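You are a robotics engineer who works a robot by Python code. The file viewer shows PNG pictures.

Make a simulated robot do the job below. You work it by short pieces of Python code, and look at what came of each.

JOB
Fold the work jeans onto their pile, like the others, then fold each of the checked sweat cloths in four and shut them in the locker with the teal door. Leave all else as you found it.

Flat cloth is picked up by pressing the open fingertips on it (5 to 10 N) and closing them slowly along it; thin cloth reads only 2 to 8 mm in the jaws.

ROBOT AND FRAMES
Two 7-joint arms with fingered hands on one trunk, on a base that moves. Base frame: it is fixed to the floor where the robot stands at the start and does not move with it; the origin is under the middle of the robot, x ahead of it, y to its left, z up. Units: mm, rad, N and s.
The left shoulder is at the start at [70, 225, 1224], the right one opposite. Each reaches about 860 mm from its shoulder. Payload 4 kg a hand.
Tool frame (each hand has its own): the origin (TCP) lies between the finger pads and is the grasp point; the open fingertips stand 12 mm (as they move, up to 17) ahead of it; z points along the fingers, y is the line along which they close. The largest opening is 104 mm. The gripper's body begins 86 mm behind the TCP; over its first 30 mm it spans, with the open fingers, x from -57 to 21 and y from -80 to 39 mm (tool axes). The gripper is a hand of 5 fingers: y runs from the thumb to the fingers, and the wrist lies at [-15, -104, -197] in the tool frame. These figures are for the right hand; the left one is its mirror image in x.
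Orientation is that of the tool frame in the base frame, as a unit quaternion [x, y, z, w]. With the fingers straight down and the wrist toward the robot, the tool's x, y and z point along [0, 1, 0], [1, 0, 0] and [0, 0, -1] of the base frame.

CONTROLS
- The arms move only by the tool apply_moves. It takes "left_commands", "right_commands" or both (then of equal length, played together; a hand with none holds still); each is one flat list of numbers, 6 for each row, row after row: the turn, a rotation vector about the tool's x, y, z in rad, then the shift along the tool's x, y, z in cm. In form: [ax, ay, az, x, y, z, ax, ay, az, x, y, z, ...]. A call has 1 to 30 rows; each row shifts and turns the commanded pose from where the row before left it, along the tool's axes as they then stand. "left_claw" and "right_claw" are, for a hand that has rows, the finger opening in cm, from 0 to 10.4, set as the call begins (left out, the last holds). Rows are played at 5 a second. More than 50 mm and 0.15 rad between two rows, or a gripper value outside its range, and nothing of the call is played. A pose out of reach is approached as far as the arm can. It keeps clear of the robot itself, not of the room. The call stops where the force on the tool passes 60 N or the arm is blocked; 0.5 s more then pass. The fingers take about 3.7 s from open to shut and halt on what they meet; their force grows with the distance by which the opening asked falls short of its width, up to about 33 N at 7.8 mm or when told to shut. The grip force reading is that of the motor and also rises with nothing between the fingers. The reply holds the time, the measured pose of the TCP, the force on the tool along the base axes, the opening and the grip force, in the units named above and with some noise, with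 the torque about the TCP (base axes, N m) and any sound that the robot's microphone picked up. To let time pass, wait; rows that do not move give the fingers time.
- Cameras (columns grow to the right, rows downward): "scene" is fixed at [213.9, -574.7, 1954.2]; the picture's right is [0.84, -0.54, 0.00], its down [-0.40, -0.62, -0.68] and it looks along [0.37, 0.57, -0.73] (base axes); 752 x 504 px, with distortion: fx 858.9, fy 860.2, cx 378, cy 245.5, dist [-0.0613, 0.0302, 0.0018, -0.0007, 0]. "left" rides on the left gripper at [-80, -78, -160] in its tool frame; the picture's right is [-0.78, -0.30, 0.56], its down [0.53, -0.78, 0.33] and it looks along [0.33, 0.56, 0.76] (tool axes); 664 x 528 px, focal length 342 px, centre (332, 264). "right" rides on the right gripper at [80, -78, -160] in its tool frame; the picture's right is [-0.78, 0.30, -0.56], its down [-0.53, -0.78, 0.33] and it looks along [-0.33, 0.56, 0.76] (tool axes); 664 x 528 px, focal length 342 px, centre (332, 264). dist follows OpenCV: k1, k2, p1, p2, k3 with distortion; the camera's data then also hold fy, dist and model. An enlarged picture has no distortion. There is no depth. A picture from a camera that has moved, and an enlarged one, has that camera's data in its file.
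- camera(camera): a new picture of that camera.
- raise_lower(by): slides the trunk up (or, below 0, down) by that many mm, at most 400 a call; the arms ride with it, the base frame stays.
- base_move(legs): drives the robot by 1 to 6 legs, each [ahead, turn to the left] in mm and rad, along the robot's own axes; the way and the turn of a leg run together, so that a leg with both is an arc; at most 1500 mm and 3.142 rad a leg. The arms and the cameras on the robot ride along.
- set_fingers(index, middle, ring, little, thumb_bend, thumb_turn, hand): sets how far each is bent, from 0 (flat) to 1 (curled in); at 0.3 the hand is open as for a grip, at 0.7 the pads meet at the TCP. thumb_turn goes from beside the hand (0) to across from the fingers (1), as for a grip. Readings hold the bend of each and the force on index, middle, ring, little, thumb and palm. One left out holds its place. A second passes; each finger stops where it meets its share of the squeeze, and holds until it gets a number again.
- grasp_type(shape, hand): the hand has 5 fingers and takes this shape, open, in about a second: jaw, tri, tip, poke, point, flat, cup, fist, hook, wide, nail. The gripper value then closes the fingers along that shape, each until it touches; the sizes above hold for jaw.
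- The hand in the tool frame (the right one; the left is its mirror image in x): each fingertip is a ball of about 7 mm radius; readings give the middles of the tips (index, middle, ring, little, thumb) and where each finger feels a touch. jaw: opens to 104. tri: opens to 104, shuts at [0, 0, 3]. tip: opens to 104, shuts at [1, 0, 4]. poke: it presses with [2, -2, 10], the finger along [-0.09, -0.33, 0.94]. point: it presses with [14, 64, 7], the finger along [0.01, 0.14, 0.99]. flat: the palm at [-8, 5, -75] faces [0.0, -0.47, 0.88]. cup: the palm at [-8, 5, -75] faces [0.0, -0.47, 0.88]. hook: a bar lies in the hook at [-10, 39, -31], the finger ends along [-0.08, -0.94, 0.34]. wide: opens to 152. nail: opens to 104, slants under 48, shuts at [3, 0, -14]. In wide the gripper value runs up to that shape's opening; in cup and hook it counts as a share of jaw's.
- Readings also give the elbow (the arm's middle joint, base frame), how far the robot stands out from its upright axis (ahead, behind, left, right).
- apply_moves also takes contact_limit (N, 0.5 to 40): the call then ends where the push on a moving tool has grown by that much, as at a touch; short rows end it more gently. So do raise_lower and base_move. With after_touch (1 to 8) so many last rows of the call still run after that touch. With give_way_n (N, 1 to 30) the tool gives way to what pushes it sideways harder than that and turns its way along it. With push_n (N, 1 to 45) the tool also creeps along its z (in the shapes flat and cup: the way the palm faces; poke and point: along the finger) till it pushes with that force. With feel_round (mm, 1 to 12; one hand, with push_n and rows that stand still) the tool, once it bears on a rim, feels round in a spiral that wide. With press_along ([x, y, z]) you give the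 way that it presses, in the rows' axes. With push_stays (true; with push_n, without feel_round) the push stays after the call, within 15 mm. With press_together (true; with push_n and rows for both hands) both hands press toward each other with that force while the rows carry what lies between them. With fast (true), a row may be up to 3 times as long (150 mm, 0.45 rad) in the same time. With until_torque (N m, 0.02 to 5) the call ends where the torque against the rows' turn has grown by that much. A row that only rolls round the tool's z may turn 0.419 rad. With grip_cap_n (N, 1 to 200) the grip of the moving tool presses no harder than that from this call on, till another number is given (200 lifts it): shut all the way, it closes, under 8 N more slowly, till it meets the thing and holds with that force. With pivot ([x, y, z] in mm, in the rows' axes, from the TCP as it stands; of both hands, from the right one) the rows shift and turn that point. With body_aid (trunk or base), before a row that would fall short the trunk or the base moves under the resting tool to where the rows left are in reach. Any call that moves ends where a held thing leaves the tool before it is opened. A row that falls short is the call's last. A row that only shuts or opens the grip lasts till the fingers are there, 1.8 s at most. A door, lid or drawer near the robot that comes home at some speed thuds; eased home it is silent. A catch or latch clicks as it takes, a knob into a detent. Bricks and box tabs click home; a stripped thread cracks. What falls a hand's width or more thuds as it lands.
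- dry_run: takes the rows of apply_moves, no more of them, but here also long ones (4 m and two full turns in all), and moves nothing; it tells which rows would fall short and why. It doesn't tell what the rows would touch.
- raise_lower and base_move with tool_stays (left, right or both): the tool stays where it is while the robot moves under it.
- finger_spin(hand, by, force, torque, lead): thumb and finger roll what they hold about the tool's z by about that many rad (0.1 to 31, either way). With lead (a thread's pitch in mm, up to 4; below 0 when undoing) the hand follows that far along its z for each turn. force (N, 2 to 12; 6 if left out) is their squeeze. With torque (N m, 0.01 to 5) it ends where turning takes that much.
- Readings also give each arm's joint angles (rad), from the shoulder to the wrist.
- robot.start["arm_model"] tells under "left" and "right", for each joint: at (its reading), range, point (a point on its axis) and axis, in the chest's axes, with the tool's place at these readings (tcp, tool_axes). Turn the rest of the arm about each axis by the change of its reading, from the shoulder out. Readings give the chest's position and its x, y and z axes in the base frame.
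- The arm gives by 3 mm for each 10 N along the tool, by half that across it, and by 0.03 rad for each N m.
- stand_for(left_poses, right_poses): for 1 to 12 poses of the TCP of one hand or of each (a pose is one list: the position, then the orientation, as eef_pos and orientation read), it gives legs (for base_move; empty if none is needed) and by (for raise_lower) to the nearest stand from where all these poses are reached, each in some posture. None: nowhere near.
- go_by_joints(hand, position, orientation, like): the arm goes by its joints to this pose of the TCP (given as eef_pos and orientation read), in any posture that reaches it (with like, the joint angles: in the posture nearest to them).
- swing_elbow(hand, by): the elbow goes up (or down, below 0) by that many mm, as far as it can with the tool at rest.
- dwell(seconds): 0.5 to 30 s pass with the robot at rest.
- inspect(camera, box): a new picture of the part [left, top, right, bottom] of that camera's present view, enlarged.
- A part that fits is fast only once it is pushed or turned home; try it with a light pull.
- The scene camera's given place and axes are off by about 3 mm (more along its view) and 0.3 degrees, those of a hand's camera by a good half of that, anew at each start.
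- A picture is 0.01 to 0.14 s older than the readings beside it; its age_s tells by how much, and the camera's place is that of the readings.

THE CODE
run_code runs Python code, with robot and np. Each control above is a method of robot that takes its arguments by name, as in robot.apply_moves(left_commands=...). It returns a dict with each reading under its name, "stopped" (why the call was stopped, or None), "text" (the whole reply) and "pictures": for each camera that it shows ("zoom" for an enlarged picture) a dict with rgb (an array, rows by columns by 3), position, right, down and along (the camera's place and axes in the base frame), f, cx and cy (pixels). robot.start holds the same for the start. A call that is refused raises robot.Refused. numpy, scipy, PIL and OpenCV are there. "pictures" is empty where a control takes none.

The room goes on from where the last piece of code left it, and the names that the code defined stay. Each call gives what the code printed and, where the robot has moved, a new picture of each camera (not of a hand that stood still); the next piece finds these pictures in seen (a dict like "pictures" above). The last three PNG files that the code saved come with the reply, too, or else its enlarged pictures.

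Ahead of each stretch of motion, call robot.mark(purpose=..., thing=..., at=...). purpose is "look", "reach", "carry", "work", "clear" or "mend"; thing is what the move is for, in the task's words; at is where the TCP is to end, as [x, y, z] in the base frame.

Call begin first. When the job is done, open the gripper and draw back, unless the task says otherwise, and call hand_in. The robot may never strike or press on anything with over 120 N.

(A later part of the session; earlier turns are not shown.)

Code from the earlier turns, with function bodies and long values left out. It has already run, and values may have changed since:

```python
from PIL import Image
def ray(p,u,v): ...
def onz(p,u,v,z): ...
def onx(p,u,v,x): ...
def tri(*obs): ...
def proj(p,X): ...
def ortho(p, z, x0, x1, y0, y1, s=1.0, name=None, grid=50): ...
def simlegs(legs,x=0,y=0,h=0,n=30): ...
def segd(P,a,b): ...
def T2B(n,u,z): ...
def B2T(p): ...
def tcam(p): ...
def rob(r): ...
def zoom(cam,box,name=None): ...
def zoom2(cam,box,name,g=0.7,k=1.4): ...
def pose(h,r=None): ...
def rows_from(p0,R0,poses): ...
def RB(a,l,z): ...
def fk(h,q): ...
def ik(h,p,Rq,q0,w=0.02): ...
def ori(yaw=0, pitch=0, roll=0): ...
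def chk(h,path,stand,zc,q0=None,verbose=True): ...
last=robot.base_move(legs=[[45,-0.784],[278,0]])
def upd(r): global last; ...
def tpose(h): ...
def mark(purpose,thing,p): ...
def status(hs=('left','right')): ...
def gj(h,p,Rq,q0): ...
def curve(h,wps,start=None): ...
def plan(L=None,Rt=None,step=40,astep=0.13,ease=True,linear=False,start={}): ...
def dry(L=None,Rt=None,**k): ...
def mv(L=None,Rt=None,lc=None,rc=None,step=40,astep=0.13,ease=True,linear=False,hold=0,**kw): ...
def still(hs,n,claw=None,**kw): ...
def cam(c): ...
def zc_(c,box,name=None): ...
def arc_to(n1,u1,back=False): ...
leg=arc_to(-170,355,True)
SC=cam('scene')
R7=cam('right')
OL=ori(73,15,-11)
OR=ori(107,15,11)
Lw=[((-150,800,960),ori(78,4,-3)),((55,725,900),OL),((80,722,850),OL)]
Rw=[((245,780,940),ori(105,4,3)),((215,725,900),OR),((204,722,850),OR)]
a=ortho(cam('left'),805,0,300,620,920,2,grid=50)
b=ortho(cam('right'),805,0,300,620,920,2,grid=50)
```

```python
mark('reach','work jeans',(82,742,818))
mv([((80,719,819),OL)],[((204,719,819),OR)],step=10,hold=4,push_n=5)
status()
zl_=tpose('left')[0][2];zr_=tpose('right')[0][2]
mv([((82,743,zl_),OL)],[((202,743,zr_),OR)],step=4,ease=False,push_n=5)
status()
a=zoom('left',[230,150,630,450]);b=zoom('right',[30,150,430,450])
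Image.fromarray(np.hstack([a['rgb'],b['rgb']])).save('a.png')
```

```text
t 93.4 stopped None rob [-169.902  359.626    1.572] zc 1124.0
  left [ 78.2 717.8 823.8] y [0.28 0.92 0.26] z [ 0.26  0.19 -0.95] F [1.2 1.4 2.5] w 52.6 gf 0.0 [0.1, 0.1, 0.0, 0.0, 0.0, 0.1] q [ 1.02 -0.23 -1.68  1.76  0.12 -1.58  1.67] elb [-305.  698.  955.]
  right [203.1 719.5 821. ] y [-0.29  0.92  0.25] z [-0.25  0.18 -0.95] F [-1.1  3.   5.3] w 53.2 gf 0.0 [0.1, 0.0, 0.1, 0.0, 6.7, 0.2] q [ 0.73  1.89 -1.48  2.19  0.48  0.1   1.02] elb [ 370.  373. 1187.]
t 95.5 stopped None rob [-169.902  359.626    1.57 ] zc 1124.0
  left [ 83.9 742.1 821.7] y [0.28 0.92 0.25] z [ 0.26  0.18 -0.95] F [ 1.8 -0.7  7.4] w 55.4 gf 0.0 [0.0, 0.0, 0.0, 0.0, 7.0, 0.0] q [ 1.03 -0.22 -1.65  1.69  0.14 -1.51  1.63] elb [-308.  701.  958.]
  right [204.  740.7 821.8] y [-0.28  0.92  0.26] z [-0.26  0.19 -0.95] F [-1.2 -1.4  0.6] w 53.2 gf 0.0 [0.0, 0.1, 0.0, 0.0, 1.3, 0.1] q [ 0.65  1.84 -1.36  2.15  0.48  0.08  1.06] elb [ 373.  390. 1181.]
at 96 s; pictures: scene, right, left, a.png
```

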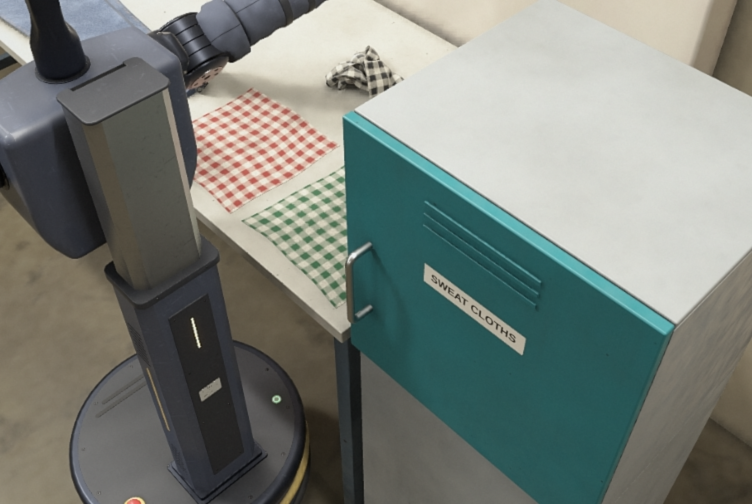

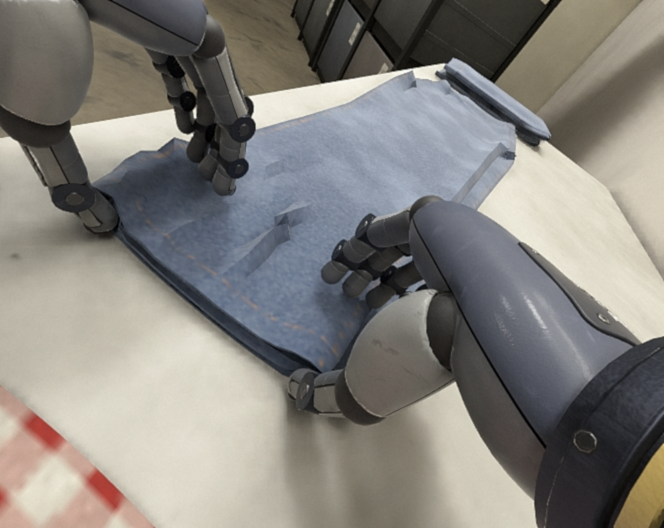

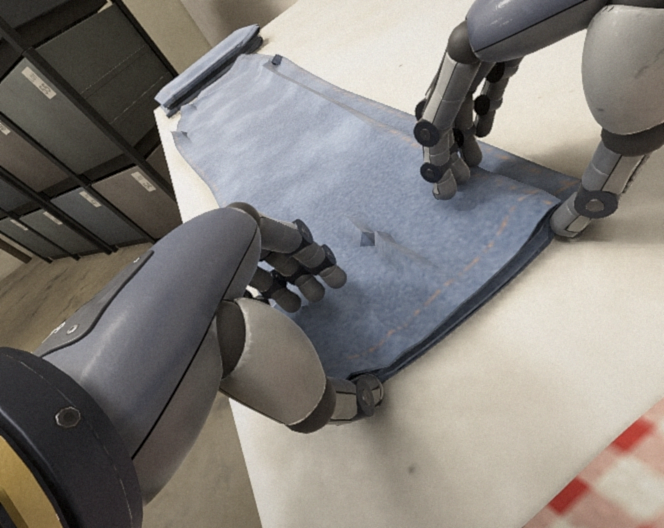

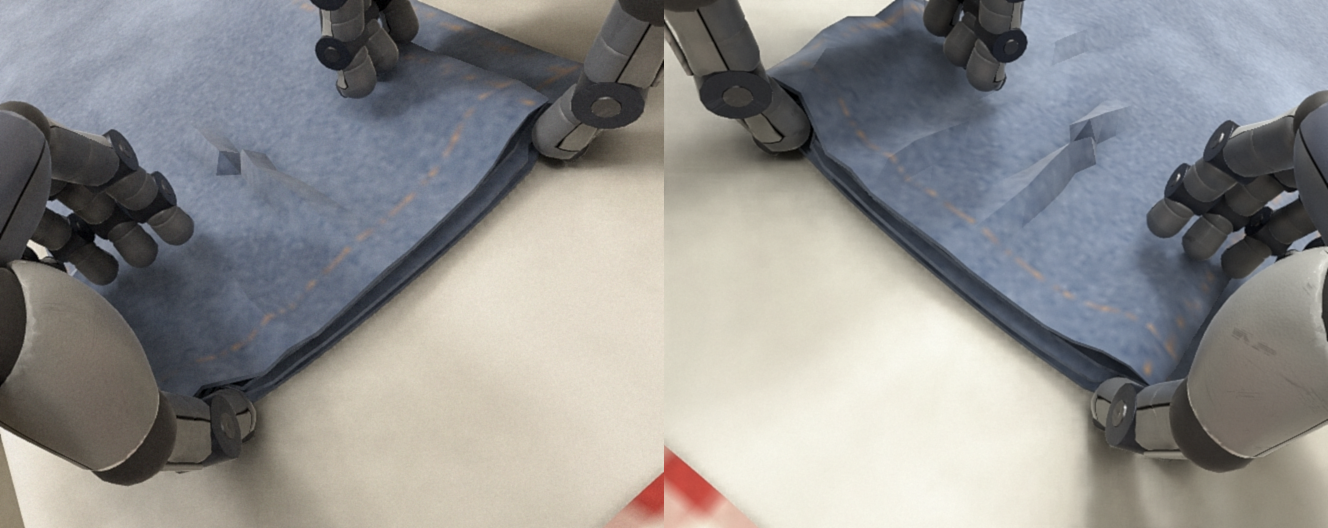

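```python
OL4=ori(73,4,-9);OR4=ori(107,4,9)
mv([((83,744,816),OL4)],[((203,744,816),OR4)],step=4,astep=0.05,ease=False,hold=3,push_n=7)
status()
pl=tpose('left')[0];pr=tpose('right')[0]
mv([(pl+[0,14,0],OL4)],[(pr+[0,14,0],OR4)],step=1.5,ease=False,hold=2,push_n=7,lc=0,rc=0)
status();print(last['left_fingertips'],last['right_fingertips'])
a=zoom('left',[230,150,630,450]);b=zoom('right',[30,150,430,450])
Image.fromarray(np.hstack([a['rgb'],b['rgb']])).save('a.png')
mark('work','work jeans',(80,765,870))
mv([((81,765,870),OL4)],[((205,765,870),OR4)],step=15)
status()
a=zoom('left',[230,150,664,528]);b=zoom('right',[0,150,430,528])
Image.fromarray(np.hstack([a['rgb'],b['rgb']])).save('b.png')
```

```text
t 97.6 stopped None rob [-169.902  359.626    1.57 ] zc 1124.1
  left [ 83.3 745.4 815.1] y [0.3  0.95 0.08] z [ 0.17  0.03 -0.98] F [1.4 0.  9.3] w 53.9 gf 0.0 [0.1, 0.1, 0.0, 0.1, 5.2, 0.1] q [ 1.03 -0.25 -1.56  1.6   0.34 -1.51  1.51] elb [-299.  700.  962.]
  right [201.6 745.5 814.8] y [-0.29  0.95  0.08] z [-0.17  0.03 -0.98] F [-0.  -2.1  4.6] w 54.2 gf 0.0 [0.0, 0.1, 0.0, 0.0, 1.0, 0.1] q [-0.09  1.93 -0.67  2.15  0.52 -0.01  1.21] elb [ 363.  453. 1227.]
t 100.5 stopped None rob [-169.902  359.626    1.57 ] zc 1124.0
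  left [ 84.3 759.5 815.8] y [0.29 0.95 0.08] z [ 0.17  0.03 -0.98] F [ 3.6 -0.2  5.9] w 3.4 gf 32.9 [0.0, 0.1, 0.0, 0.1, 0.0, 0.0] q [ 1.04 -0.25 -1.54  1.56  0.34 -1.49  1.49] elb [-299.  701.  964.]
  right [199.5 759.1 815.5] y [-0.29  0.95  0.07] z [-0.17  0.02 -0.99] F [-4.9 -1.5  8. ] w 2.8 gf 33.4 [0.0, 0.1, 0.0, 0.1, 0.0, 0.0] q [-0.22  1.95 -0.53  2.12  0.55 -0.01  1.23] elb [ 361.  470. 1230.]
[[-5.8, 7.0, 5.2], [9.4, 10.3, 3.2], [27.2, 4.3, 1.9], [43.3, 4.8, -11.6], [0.2, -8.7, 2.1]] [[7.4, 7.3, 5.1], [-10.6, 11.7, 1.9], [-27.9, 3.5, 0.1], [-43.3, 5.5, -11.3], [-0.3, -8.5, 2.3]]
t 102.5 stopped None rob [-169.902  359.626    1.57 ] zc 1124.6
  left [ 82.  765.9 865. ] y [0.29 0.96 0.06] z [ 0.17  0.01 -0.99] F [ 6.9  0.1 -2.2] w 0.0 gf 33.5 [0.0, 0.0, 0.0, 0.0, 0.0, 0.1] q [ 1.22 -0.24 -1.52  1.6   0.53 -1.52  1.54] elb [-299.  725. 1016.]
  right [205.5 765.1 864.9] y [-0.29  0.96  0.07] z [-0.17  0.02 -0.98] F [-6.6  0.2 -2. ] w 0.0 gf 33.1 [0.0, 0.0, 0.0, 0.0, 0.1, 0.0] q [-0.16  2.13 -0.56  2.15  0.61  0.09  1.3 ] elb [ 335.  472. 1287.]
at 103 s; pictures: scene, right, left, a.png, b.png
```

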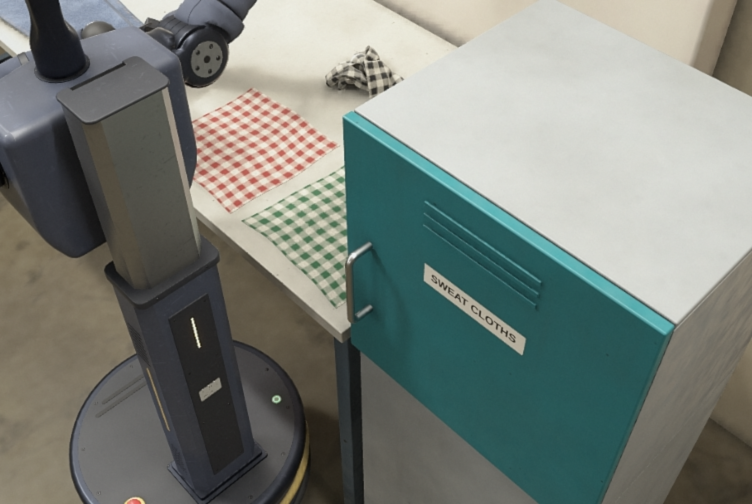

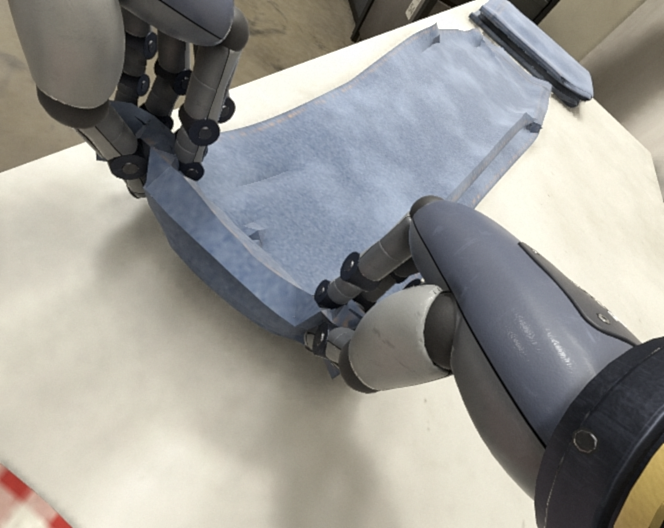

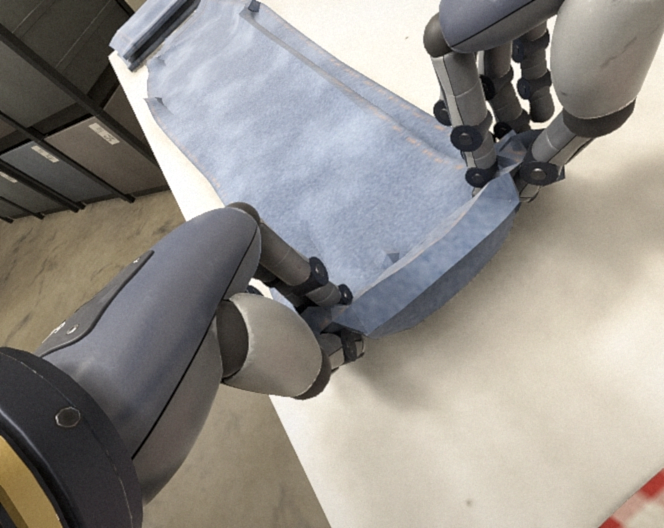

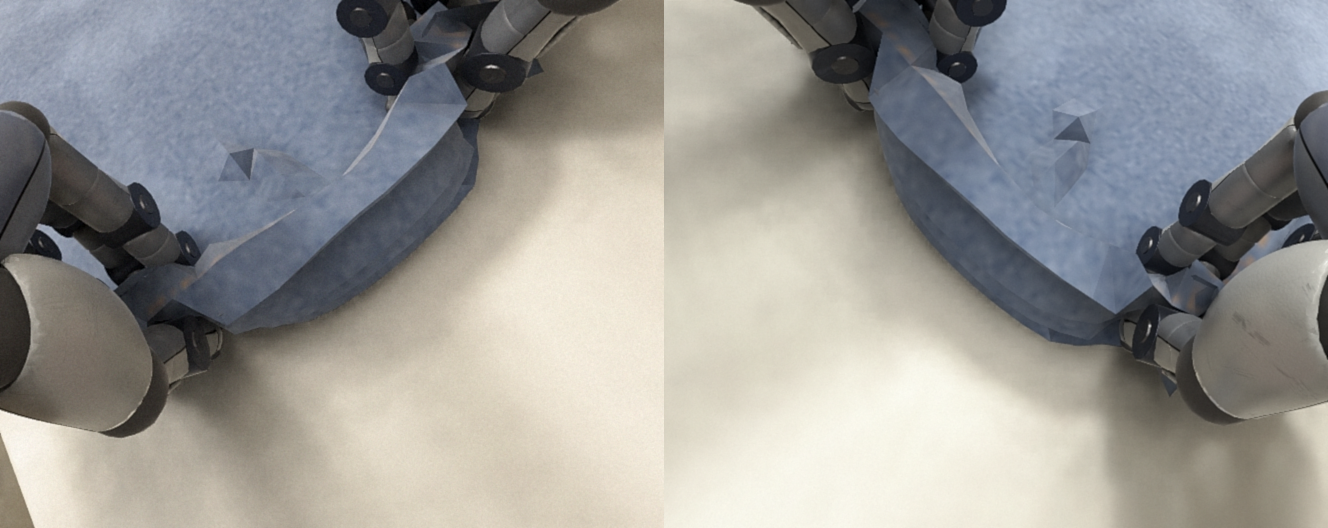

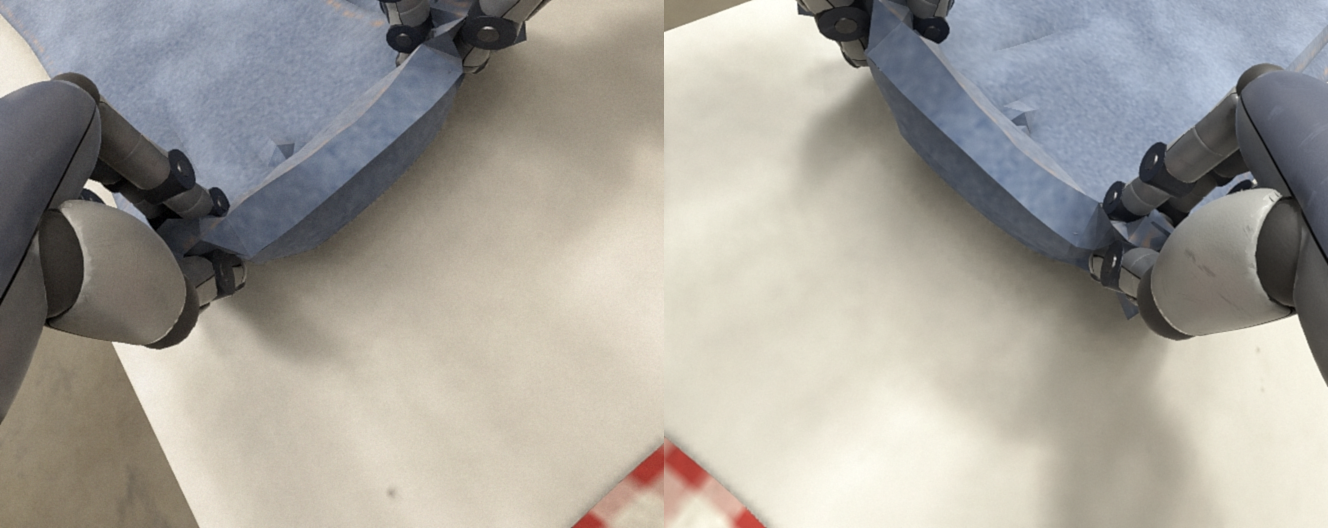

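```python
D=375
for pt in (-10,-20):
    dry([((83,768,945),OL4),((83,1205-D,895),ori(75,pt/2,-9)),((83,1255-D,848),ori(77,pt,-10))],[((203,768,945),OR4),((203,1205-D,895),ori(105,pt/2,9)),((203,1255-D,848),ori(103,pt,10))])
mark('work','work jeans',(83,1140,945))
mv([((83,770,945),OL4)],[((203,770,945),OR4)],step=28)
upd(robot.base_move(legs=[[370,0]]))
status()
```

```text
7 rows: ['every row is in reach']
7 rows: ["left hand would fall short: row 7 (row 7: the arm would meet the robot's body; short by 11.0 mm and 0.035 rad; no clear posture reaches the last pose from here; it does with the base 100.0 mm ahead and 0.0 to the left; it does with the tool turned by [0.262, 0.0, 0.035] rad about the base axes; with body_aid the robot looks for a place from which the rows are in reach)"]
t 111.0 stopped None rob [-174.396  726.423    1.569] zc 1121.8
  left [  81.4 1134.7  945.2] y [0.29 0.96 0.07] z [ 0.17  0.02 -0.99] F [ 4.  -0.1 -1.3] w 0.0 gf 32.9 [0.0, 0.0, 0.0, 0.0, 0.0, 0.1] q [ 1.54 -0.25 -1.52  1.62  0.82 -1.5   1.63] elb [-298. 1109. 1112.]
  right [ 203.2 1135.5  946. ] y [-0.3   0.95  0.07] z [-0.17  0.02 -0.99] F [-4.3 -1.3 -2.2] w 0.0 gf 33.2 [0.0, 0.0, 0.1, 0.1, 0.0, 0.0] q [-0.09  2.44 -0.58  2.17  0.68  0.3   1.44] elb [ 271.  835. 1365.]
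at 111 s; pictures: scene, right, left
```

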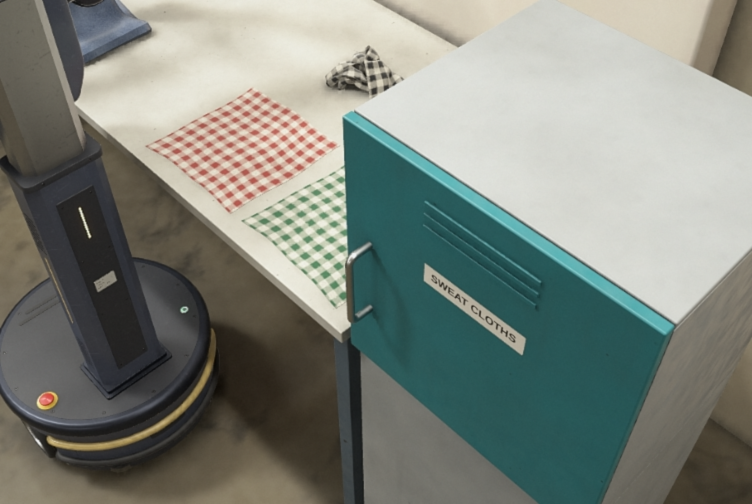

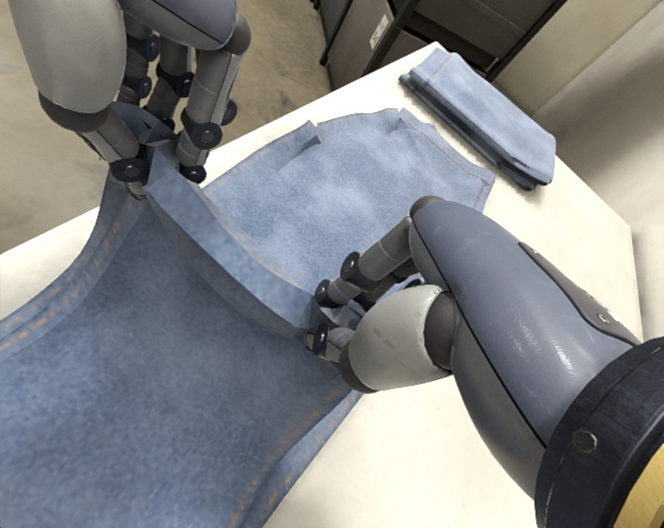

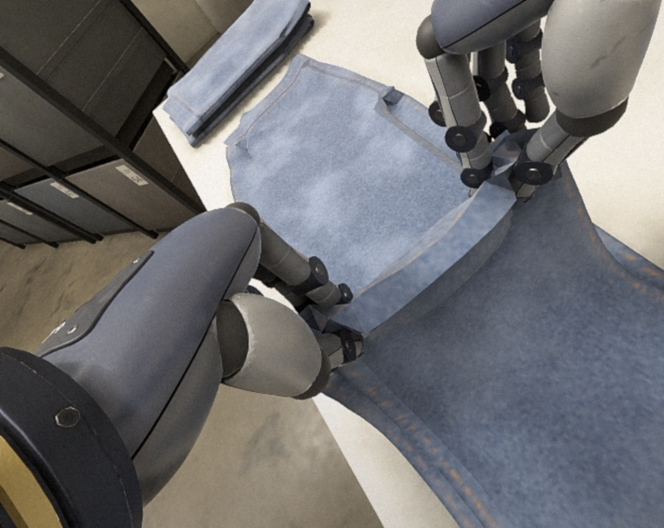

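```python
z=zc_('scene',[50,0,200,100],'a.png')
ortho(z,803,0,350,850,1250,2,'b.png',grid=50)
ortho(cam('right'),812,-30,420,1200,2200,1,'c.png',grid=50);
```

```text
at 111 s; pictures: a.png, b.png, c.png
```

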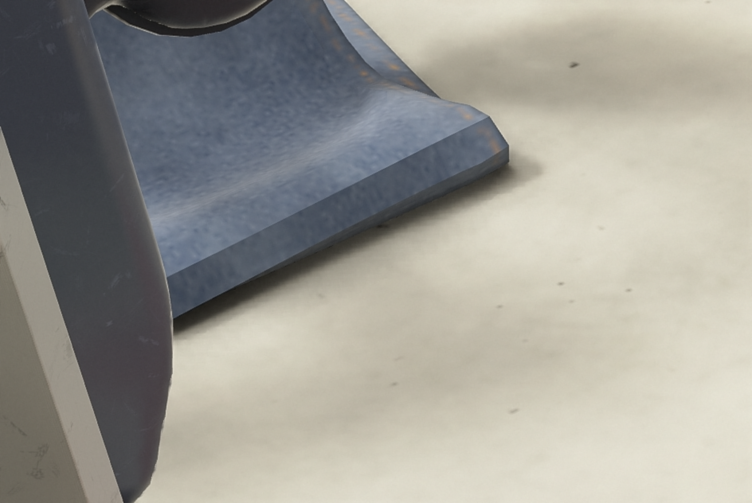

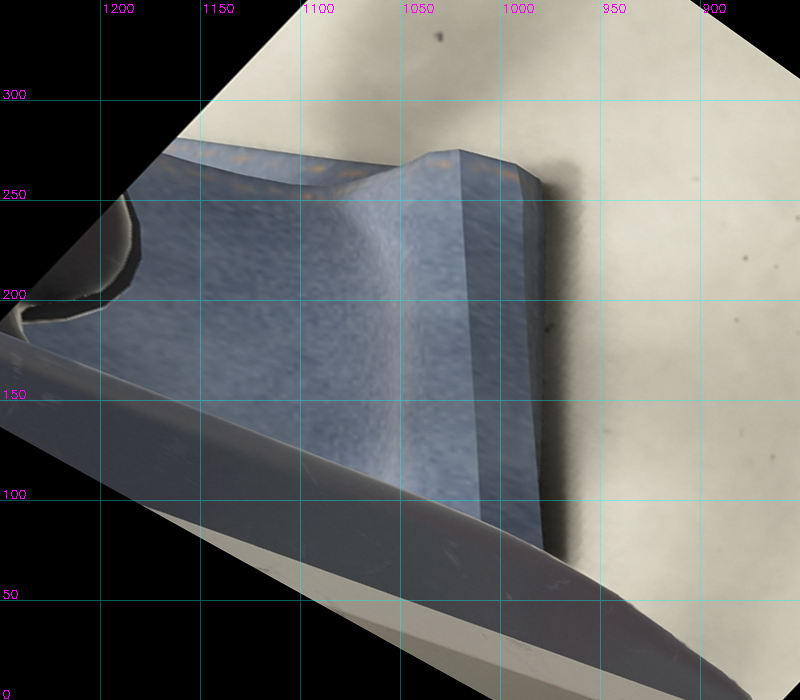

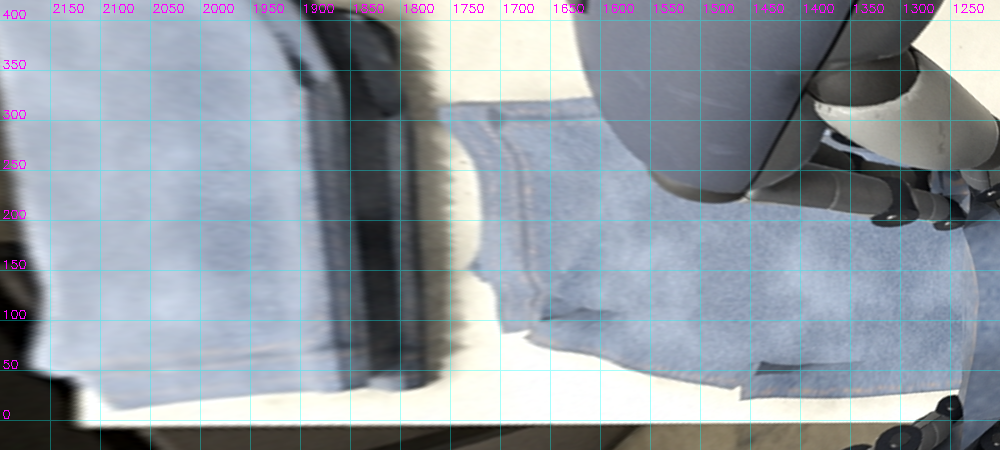

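```python
Lw=[((83,1205,915),ori(75,-3,-9)),((84,1250,875),ori(76,-8,-10)),((84,1268,846),ori(76,-10,-10))]
Rw=[((203,1205,915),ori(105,-3,9)),((204,1250,875),ori(104,-8,10)),((204,1268,846),ori(104,-10,10))]
dry(Lw,Rw,step=25)
mark('work','work jeans',(84,1268,846))
mv(Lw,Rw,step=25)
status()
z=zc_('scene',[50,0,200,100])
ortho(z,803,0,350,850,1250,2,'b.png',grid=50);
```

```text
8 rows: ['every row is in reach']
t 113.3 stopped None rob [-174.415  726.325    1.569] zc 1121.5
  left [  84.1 1268.4  845. ] y [ 0.24  0.95 -0.18] z [ 0.13 -0.21 -0.97] F [ 3.3 -0.3  1.2] w 0.0 gf 32.8 [0.1, 0.0, 0.1, 0.0, 0.0, 0.0] q [ 1.37 -0.35 -1.5   0.88  1.01 -1.18  1.12] elb [-267. 1092. 1062.]
  right [ 203.7 1268.8  844.6] y [-0.24  0.95 -0.17] z [-0.13 -0.21 -0.97] F [-2.6 -0.5  0.1] w 0.0 gf 32.6 [0.0, 0.1, 0.1, 0.0, 0.0, 0.0] q [-0.85  2.54 -0.08  1.59  0.34  0.38  2.1 ] elb [ 239. 1012. 1285.]
at 113 s; pictures: scene, right, left, b.png
```

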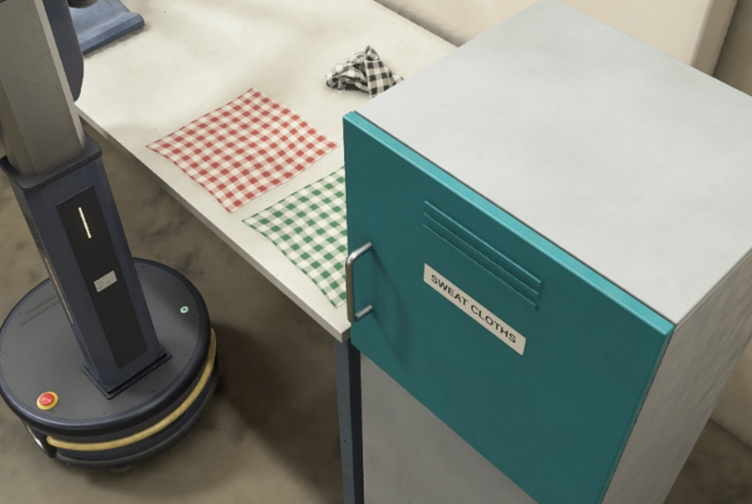

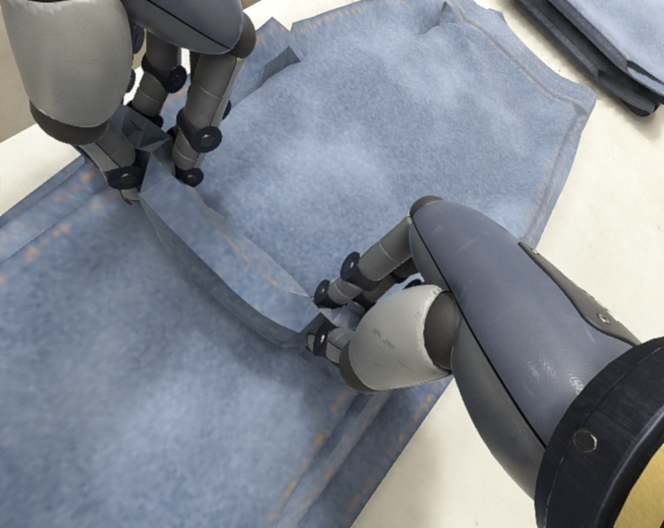

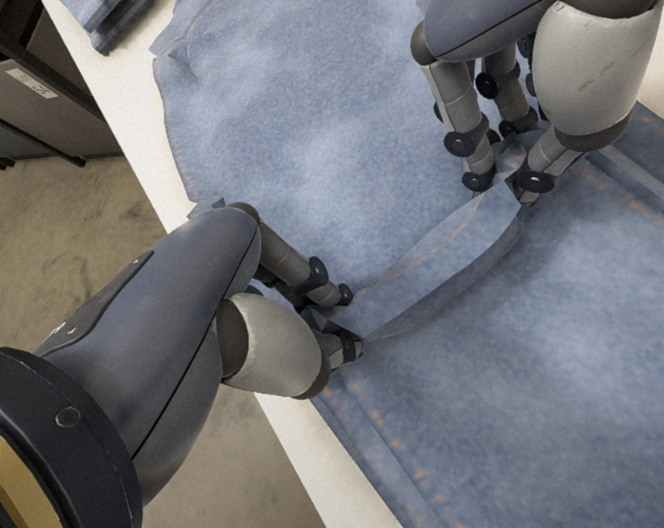

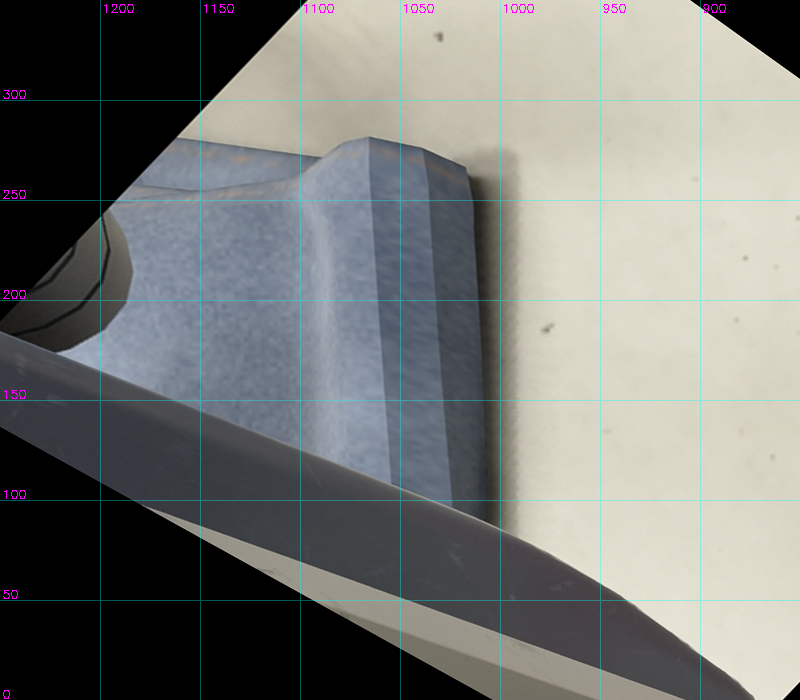

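```python
mark('clear','work jeans',(100,1270,930))
mv([((84,1284,846),ori(76,-4,-10))],[((204,1284,846),ori(104,-4,10))],lc=34,rc=34,step=3,astep=0.02,ease=False)
mv([((84,1300,870),ori(76,0,-10)),((84,1290,930),ori(76,5,-10))],[((206,1300,870),ori(104,0,10)),((215,1290,930),ori(104,5,10))],step=20)
status()
a=ortho(cam('left'),822,-30,400,1150,1850,1.3,grid=50);b=ortho(cam('right'),822,-30,400,1150,1850,1.3,grid=50)
Image.fromarray(np.vstack([a,b])).save('a.png')
```

```text
t 116.8 stopped None rob [-174.415  726.325    1.569] zc 1121.6
  left [  83.6 1290.6  930.2] y [0.24 0.97 0.08] z [ 0.18  0.04 -0.98] F [ 2.3 -0.  -0.4] w 34.0 gf 0.0 [0.1, 0.0, 0.0, 0.0, 0.0, 0.0] q [ 1.5  -0.26 -1.51  1.12  0.84 -1.19  1.3 ] elb [-293. 1107. 1101.]
  right [ 214.9 1289.5  929.4] y [-0.24  0.97  0.08] z [-0.18  0.04 -0.98] F [-0.1 -1.  -0.9] w 35.4 gf 0.0 [0.0, 0.0, 0.0, 0.0, 0.0, 0.1] q [-0.58  2.35 -0.07  1.68  0.25  0.31  2.05] elb [ 286.  940. 1304.]
at 117 s; pictures: scene, right, left, a.png
```

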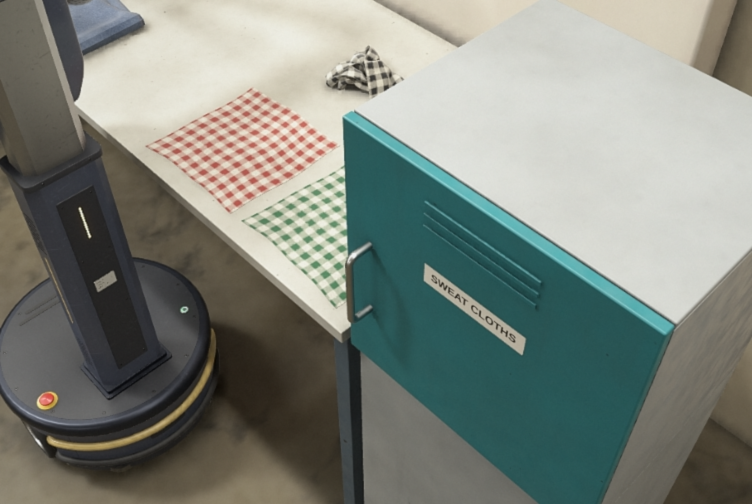

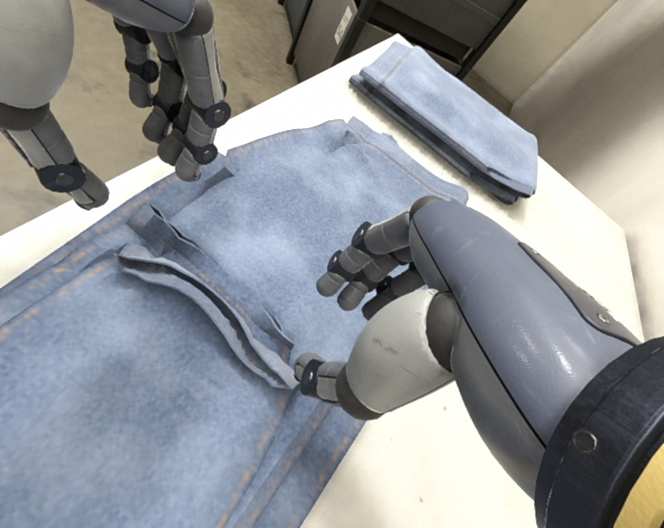

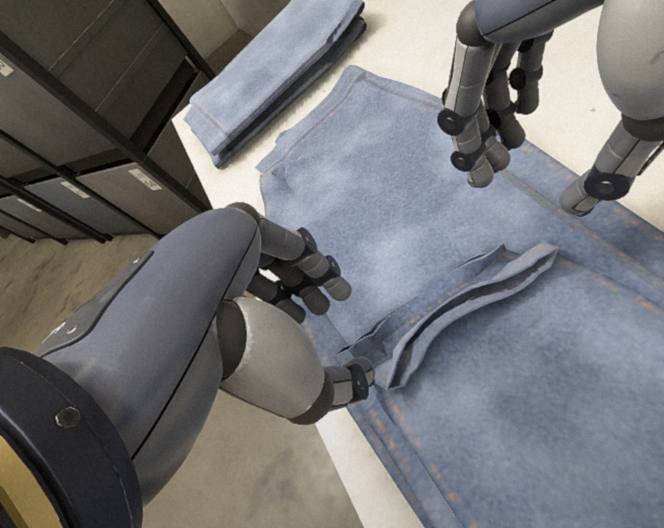

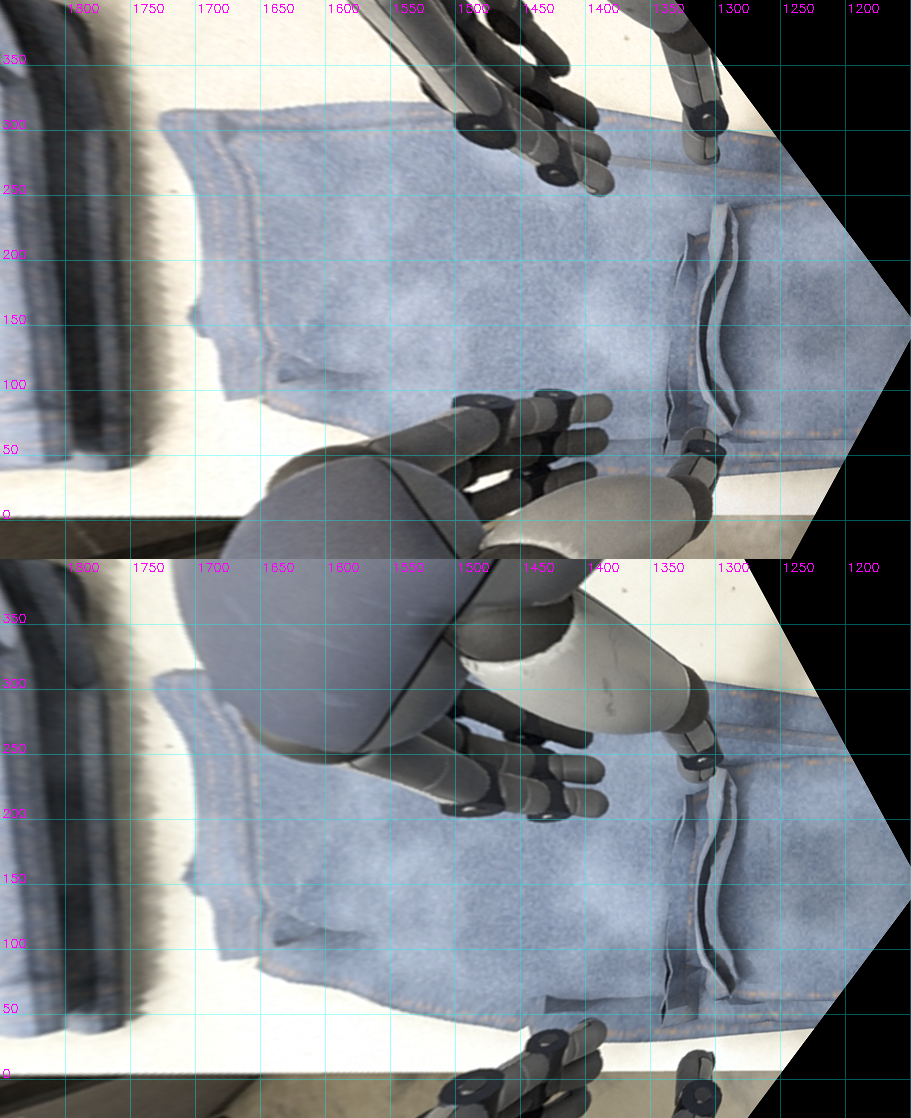

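```python
mark('work','work jeans',(100,1375,832))
mv([((98,1278,870),OL),((100,1283,833),OL)],[((200,1278,870),OR),((198,1283,833),OR)],step=22)
status()
upd(robot.base_move(legs=[[92,0]]))
pl=tpose('left')[0];pr=tpose('right')[0]
mv([((105,pl[1]-5,900),ori(75,8,-10))],[((255,pr[1]-5,900),ori(105,8,10))],step=25,lc=50,rc=50)
status()
a=ortho(cam('left'),818,-30,400,1250,1850,1.3,grid=50);b=ortho(cam('right'),818,-30,400,1250,1850,1.3,grid=50)
Image.fromarray(np.vstack([a,b])).save('a.png')
```

```text
t 118.4 stopped None rob [-174.415  726.325    1.569] zc 1121.4
  left [ 101.1 1282.6  832.7] y [0.28 0.92 0.26] z [ 0.26  0.19 -0.95] F [1.5 1.1 1.7] w 34.0 gf 0.0 [0.0, 0.0, 0.1, 0.1, 0.0, 0.1] q [ 1.24 -0.26 -1.6   1.16  0.4  -1.03  1.46] elb [-296. 1093. 1020.]
  right [ 197.9 1284.1  833.4] y [-0.29  0.92  0.26] z [-0.26  0.19 -0.95] F [ 0.2 -0.9 -0.2] w 35.4 gf 0.1 [0.1, 0.1, 0.1, 0.0, 0.1, 0.0] q [-1.01  1.95  0.4   1.7   0.15  0.13  1.71] elb [ 355.  913. 1174.]
t 125.6 stopped None rob [-172.853  814.547    1.571] zc 1121.9
  left [ 105.4 1369.   899.8] y [0.26 0.96 0.14] z [ 0.21  0.08 -0.97] F [-0.   1.8 -0.6] w 47.0 gf 0.1 [0.0, 0.0, 0.0, 0.1, 0.0, 0.1] q [ 1.39 -0.31 -1.5   1.12  0.67 -1.18  1.34] elb [-280. 1190. 1068.]
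  right [ 255.4 1370.7  900. ] y [-0.26  0.96  0.14] z [-0.2   0.09 -0.97] F [-1.8 -0.2 -0.6] w 49.0 gf 0.0 [0.0, 0.0, 0.0, 0.0, 0.1, 0.0] q [-0.61  2.17 -0.05  1.62  0.18  0.34  1.92] elb [ 325. 1010. 1262.]
at 126 s; pictures: scene, right, left, a.png
```

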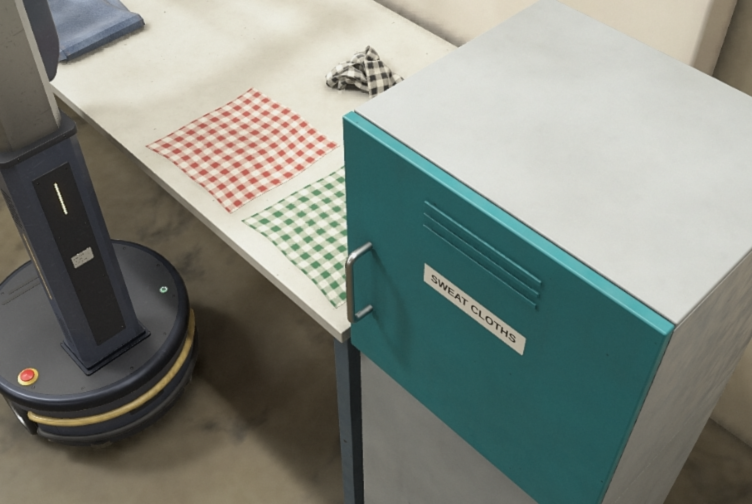

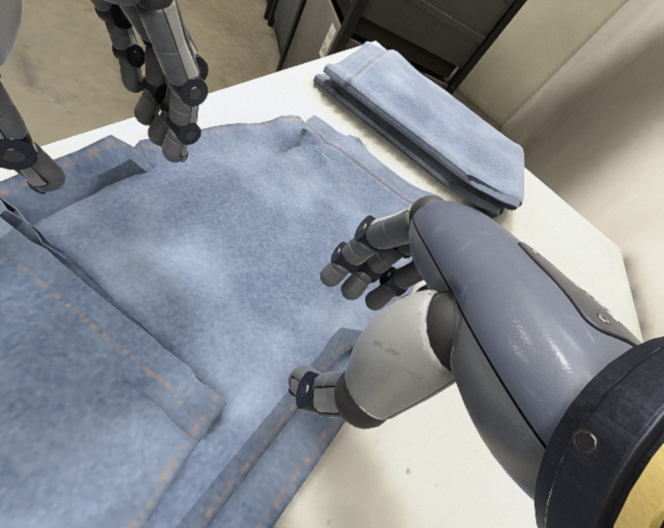

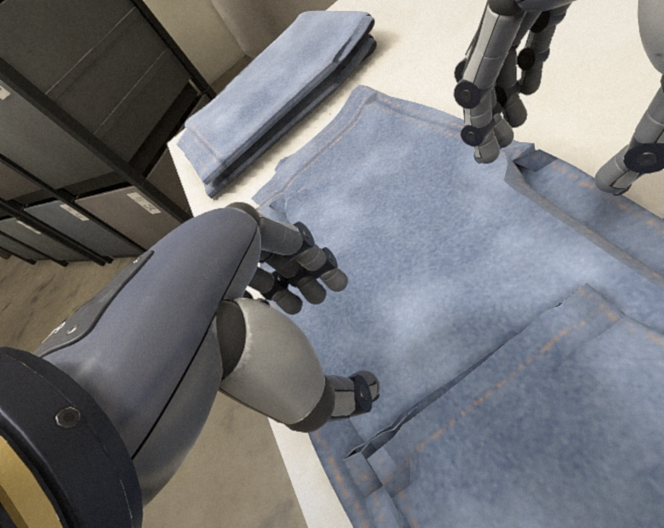

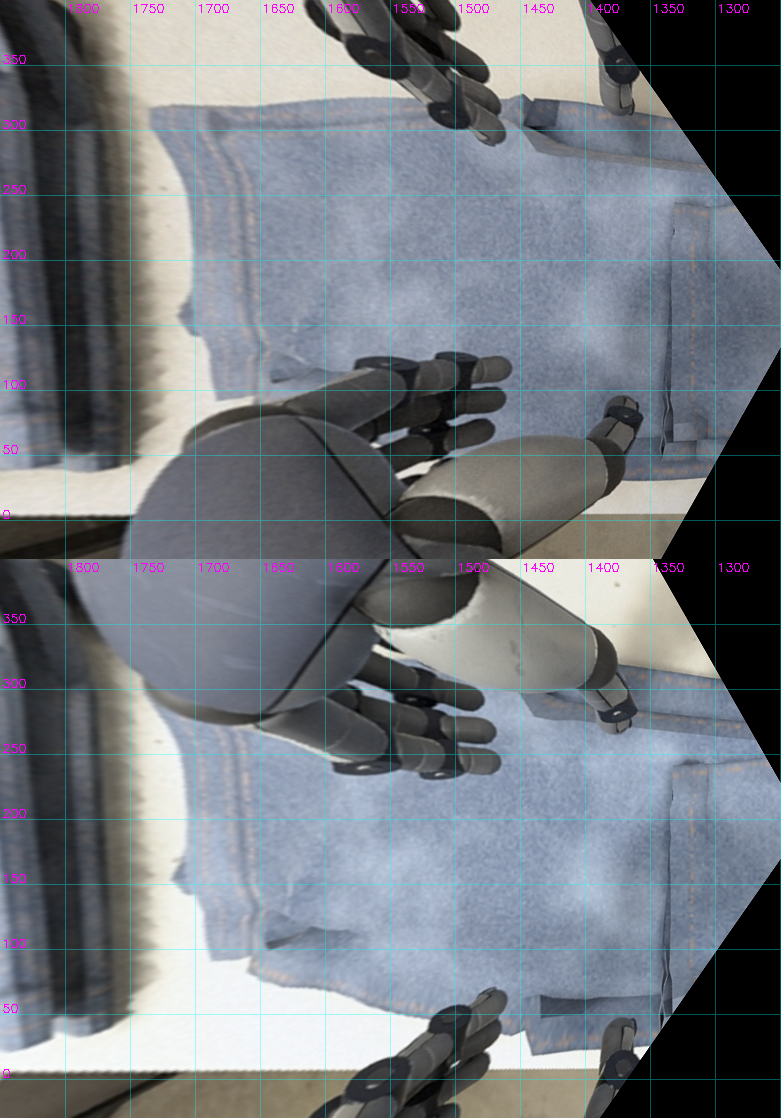

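```python
mark('reach','work jeans',(200,1735,900))
upd(robot.base_move(legs=[[365,0]]))
status()
a=ortho(cam('left'),810,30,400,1600,1850,2.2,grid=50);b=ortho(cam('right'),810,30,400,1600,1850,2.2,grid=50)
Image.fromarray(np.hstack([a,b])).save('a.png')
```

```text
t 128.2 stopped None rob [-172.093 1177.98     1.576] zc 1121.9
  left [ 105.4 1733.5  899.3] y [0.26 0.96 0.14] z [ 0.21  0.08 -0.97] F [1.7 2.3 0.4] w 47.0 gf 0.0 [0.0, 0.1, 0.0, 0.0, 0.0, 0.0] q [ 1.39 -0.31 -1.5   1.12  0.67 -1.18  1.34] elb [-280. 1554. 1068.]
  right [ 254.9 1734.9  899. ] y [-0.26  0.96  0.14] z [-0.2   0.09 -0.98] F [-0.4 -0.6 -0.9] w 49.0 gf 0.0 [0.0, 0.0, 0.0, 0.0, 0.0, 0.1] q [-0.61  2.17 -0.05  1.62  0.18  0.34  1.92] elb [ 324. 1373. 1261.]
at 128 s; pictures: scene, right, left, a.png
```

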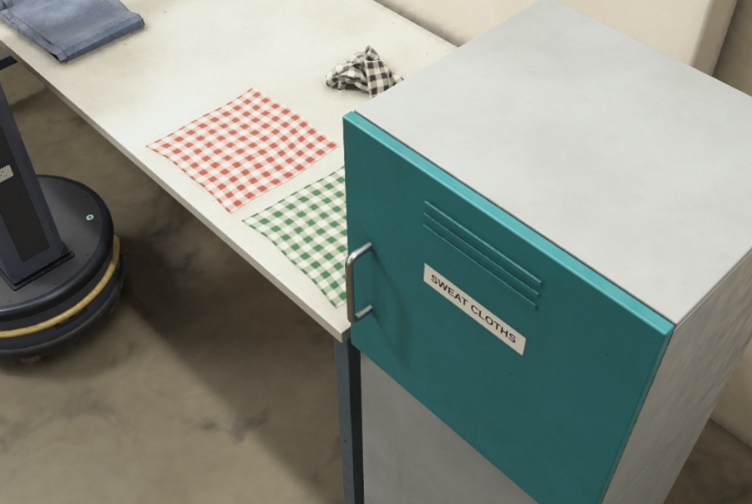

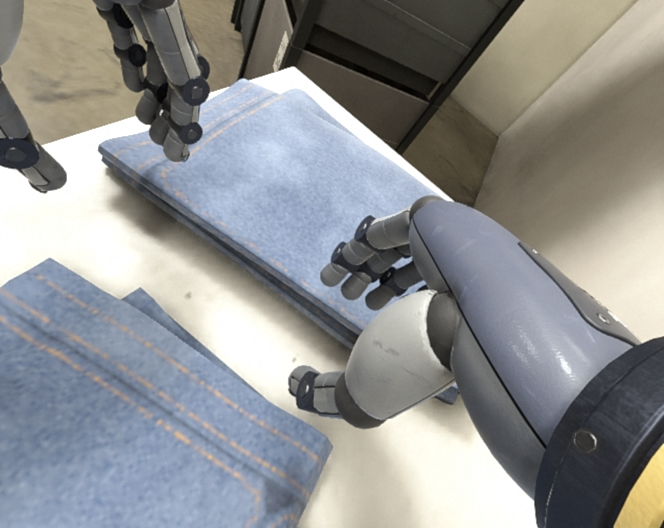

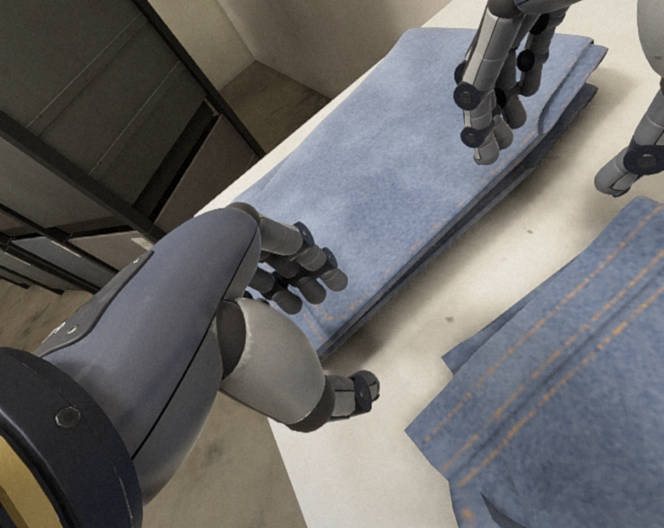

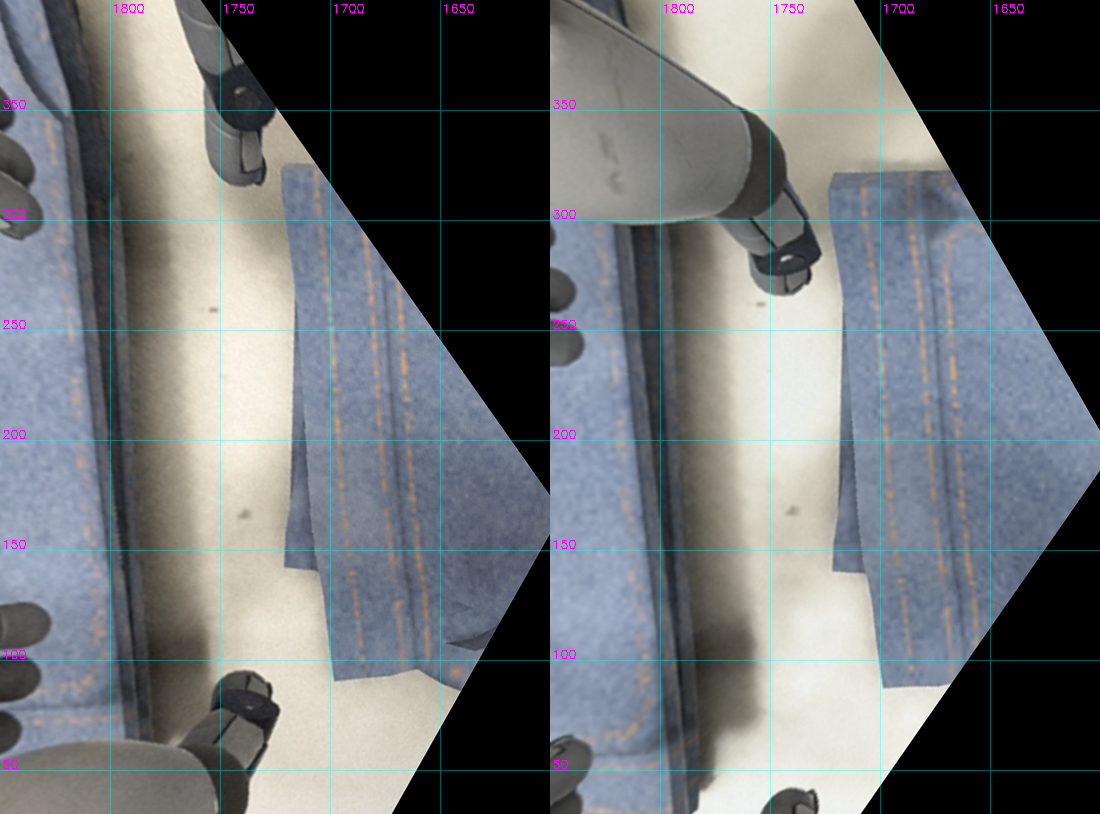

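```python
OS=ori(100,0,6)
mark('mend','work jeans',(305,1660,819))
mv([((110,1700,900),ori(75,4,-10)),((110,1690,895),ori(75,2,-10))],[((258,1675,860),OS),((260,1660,822),OS)],step=20)
still(('right',),4,push_n=3.5);status(('right',))
p=tpose('right')[0]
mv(None,[((p[0]+44,p[1]+6,p[2]),OS)],step=6,ease=False,push_n=3.5)
status(('right',))
a=ortho(cam('left'),810,30,400,1550,1800,2.2,grid=50);b=ortho(cam('right'),810,30,400,1550,1800,2.2,grid=50)
Image.fromarray(np.hstack([a,b])).save('a.png')
```

```text
t 131.0 stopped None rob [-172.112 1177.881    1.576] zc 1122.2
  right [ 259.7 1659.7  819.2] y [-0.17  0.99  0.  ] z [-0.1  -0.01 -0.99] F [-2.2 -0.9  3.1] w 49.6 gf 0.1 [0.1, 0.0, 0.1, 0.1, 0.0, 0.0] q [-0.61  2.13 -0.2   1.83  0.16  0.07  1.89] elb [ 333. 1363. 1252.]
t 133.0 stopped None rob [-172.112 1177.881    1.576] zc 1122.1
  right [ 300.6 1665.1  818.2] y [-0.18  0.98  0.  ] z [-0.1  -0.02 -0.99] F [-4.4 -3.3  5.5] w 49.4 gf 0.1 [0.0, 0.1, 0.0, 0.0, 0.1, 0.0] q [-0.62  2.1  -0.21  1.69  0.15  0.21  1.86] elb [ 338. 1362. 1242.]
at 133 s; pictures: scene, right, left, a.png
```

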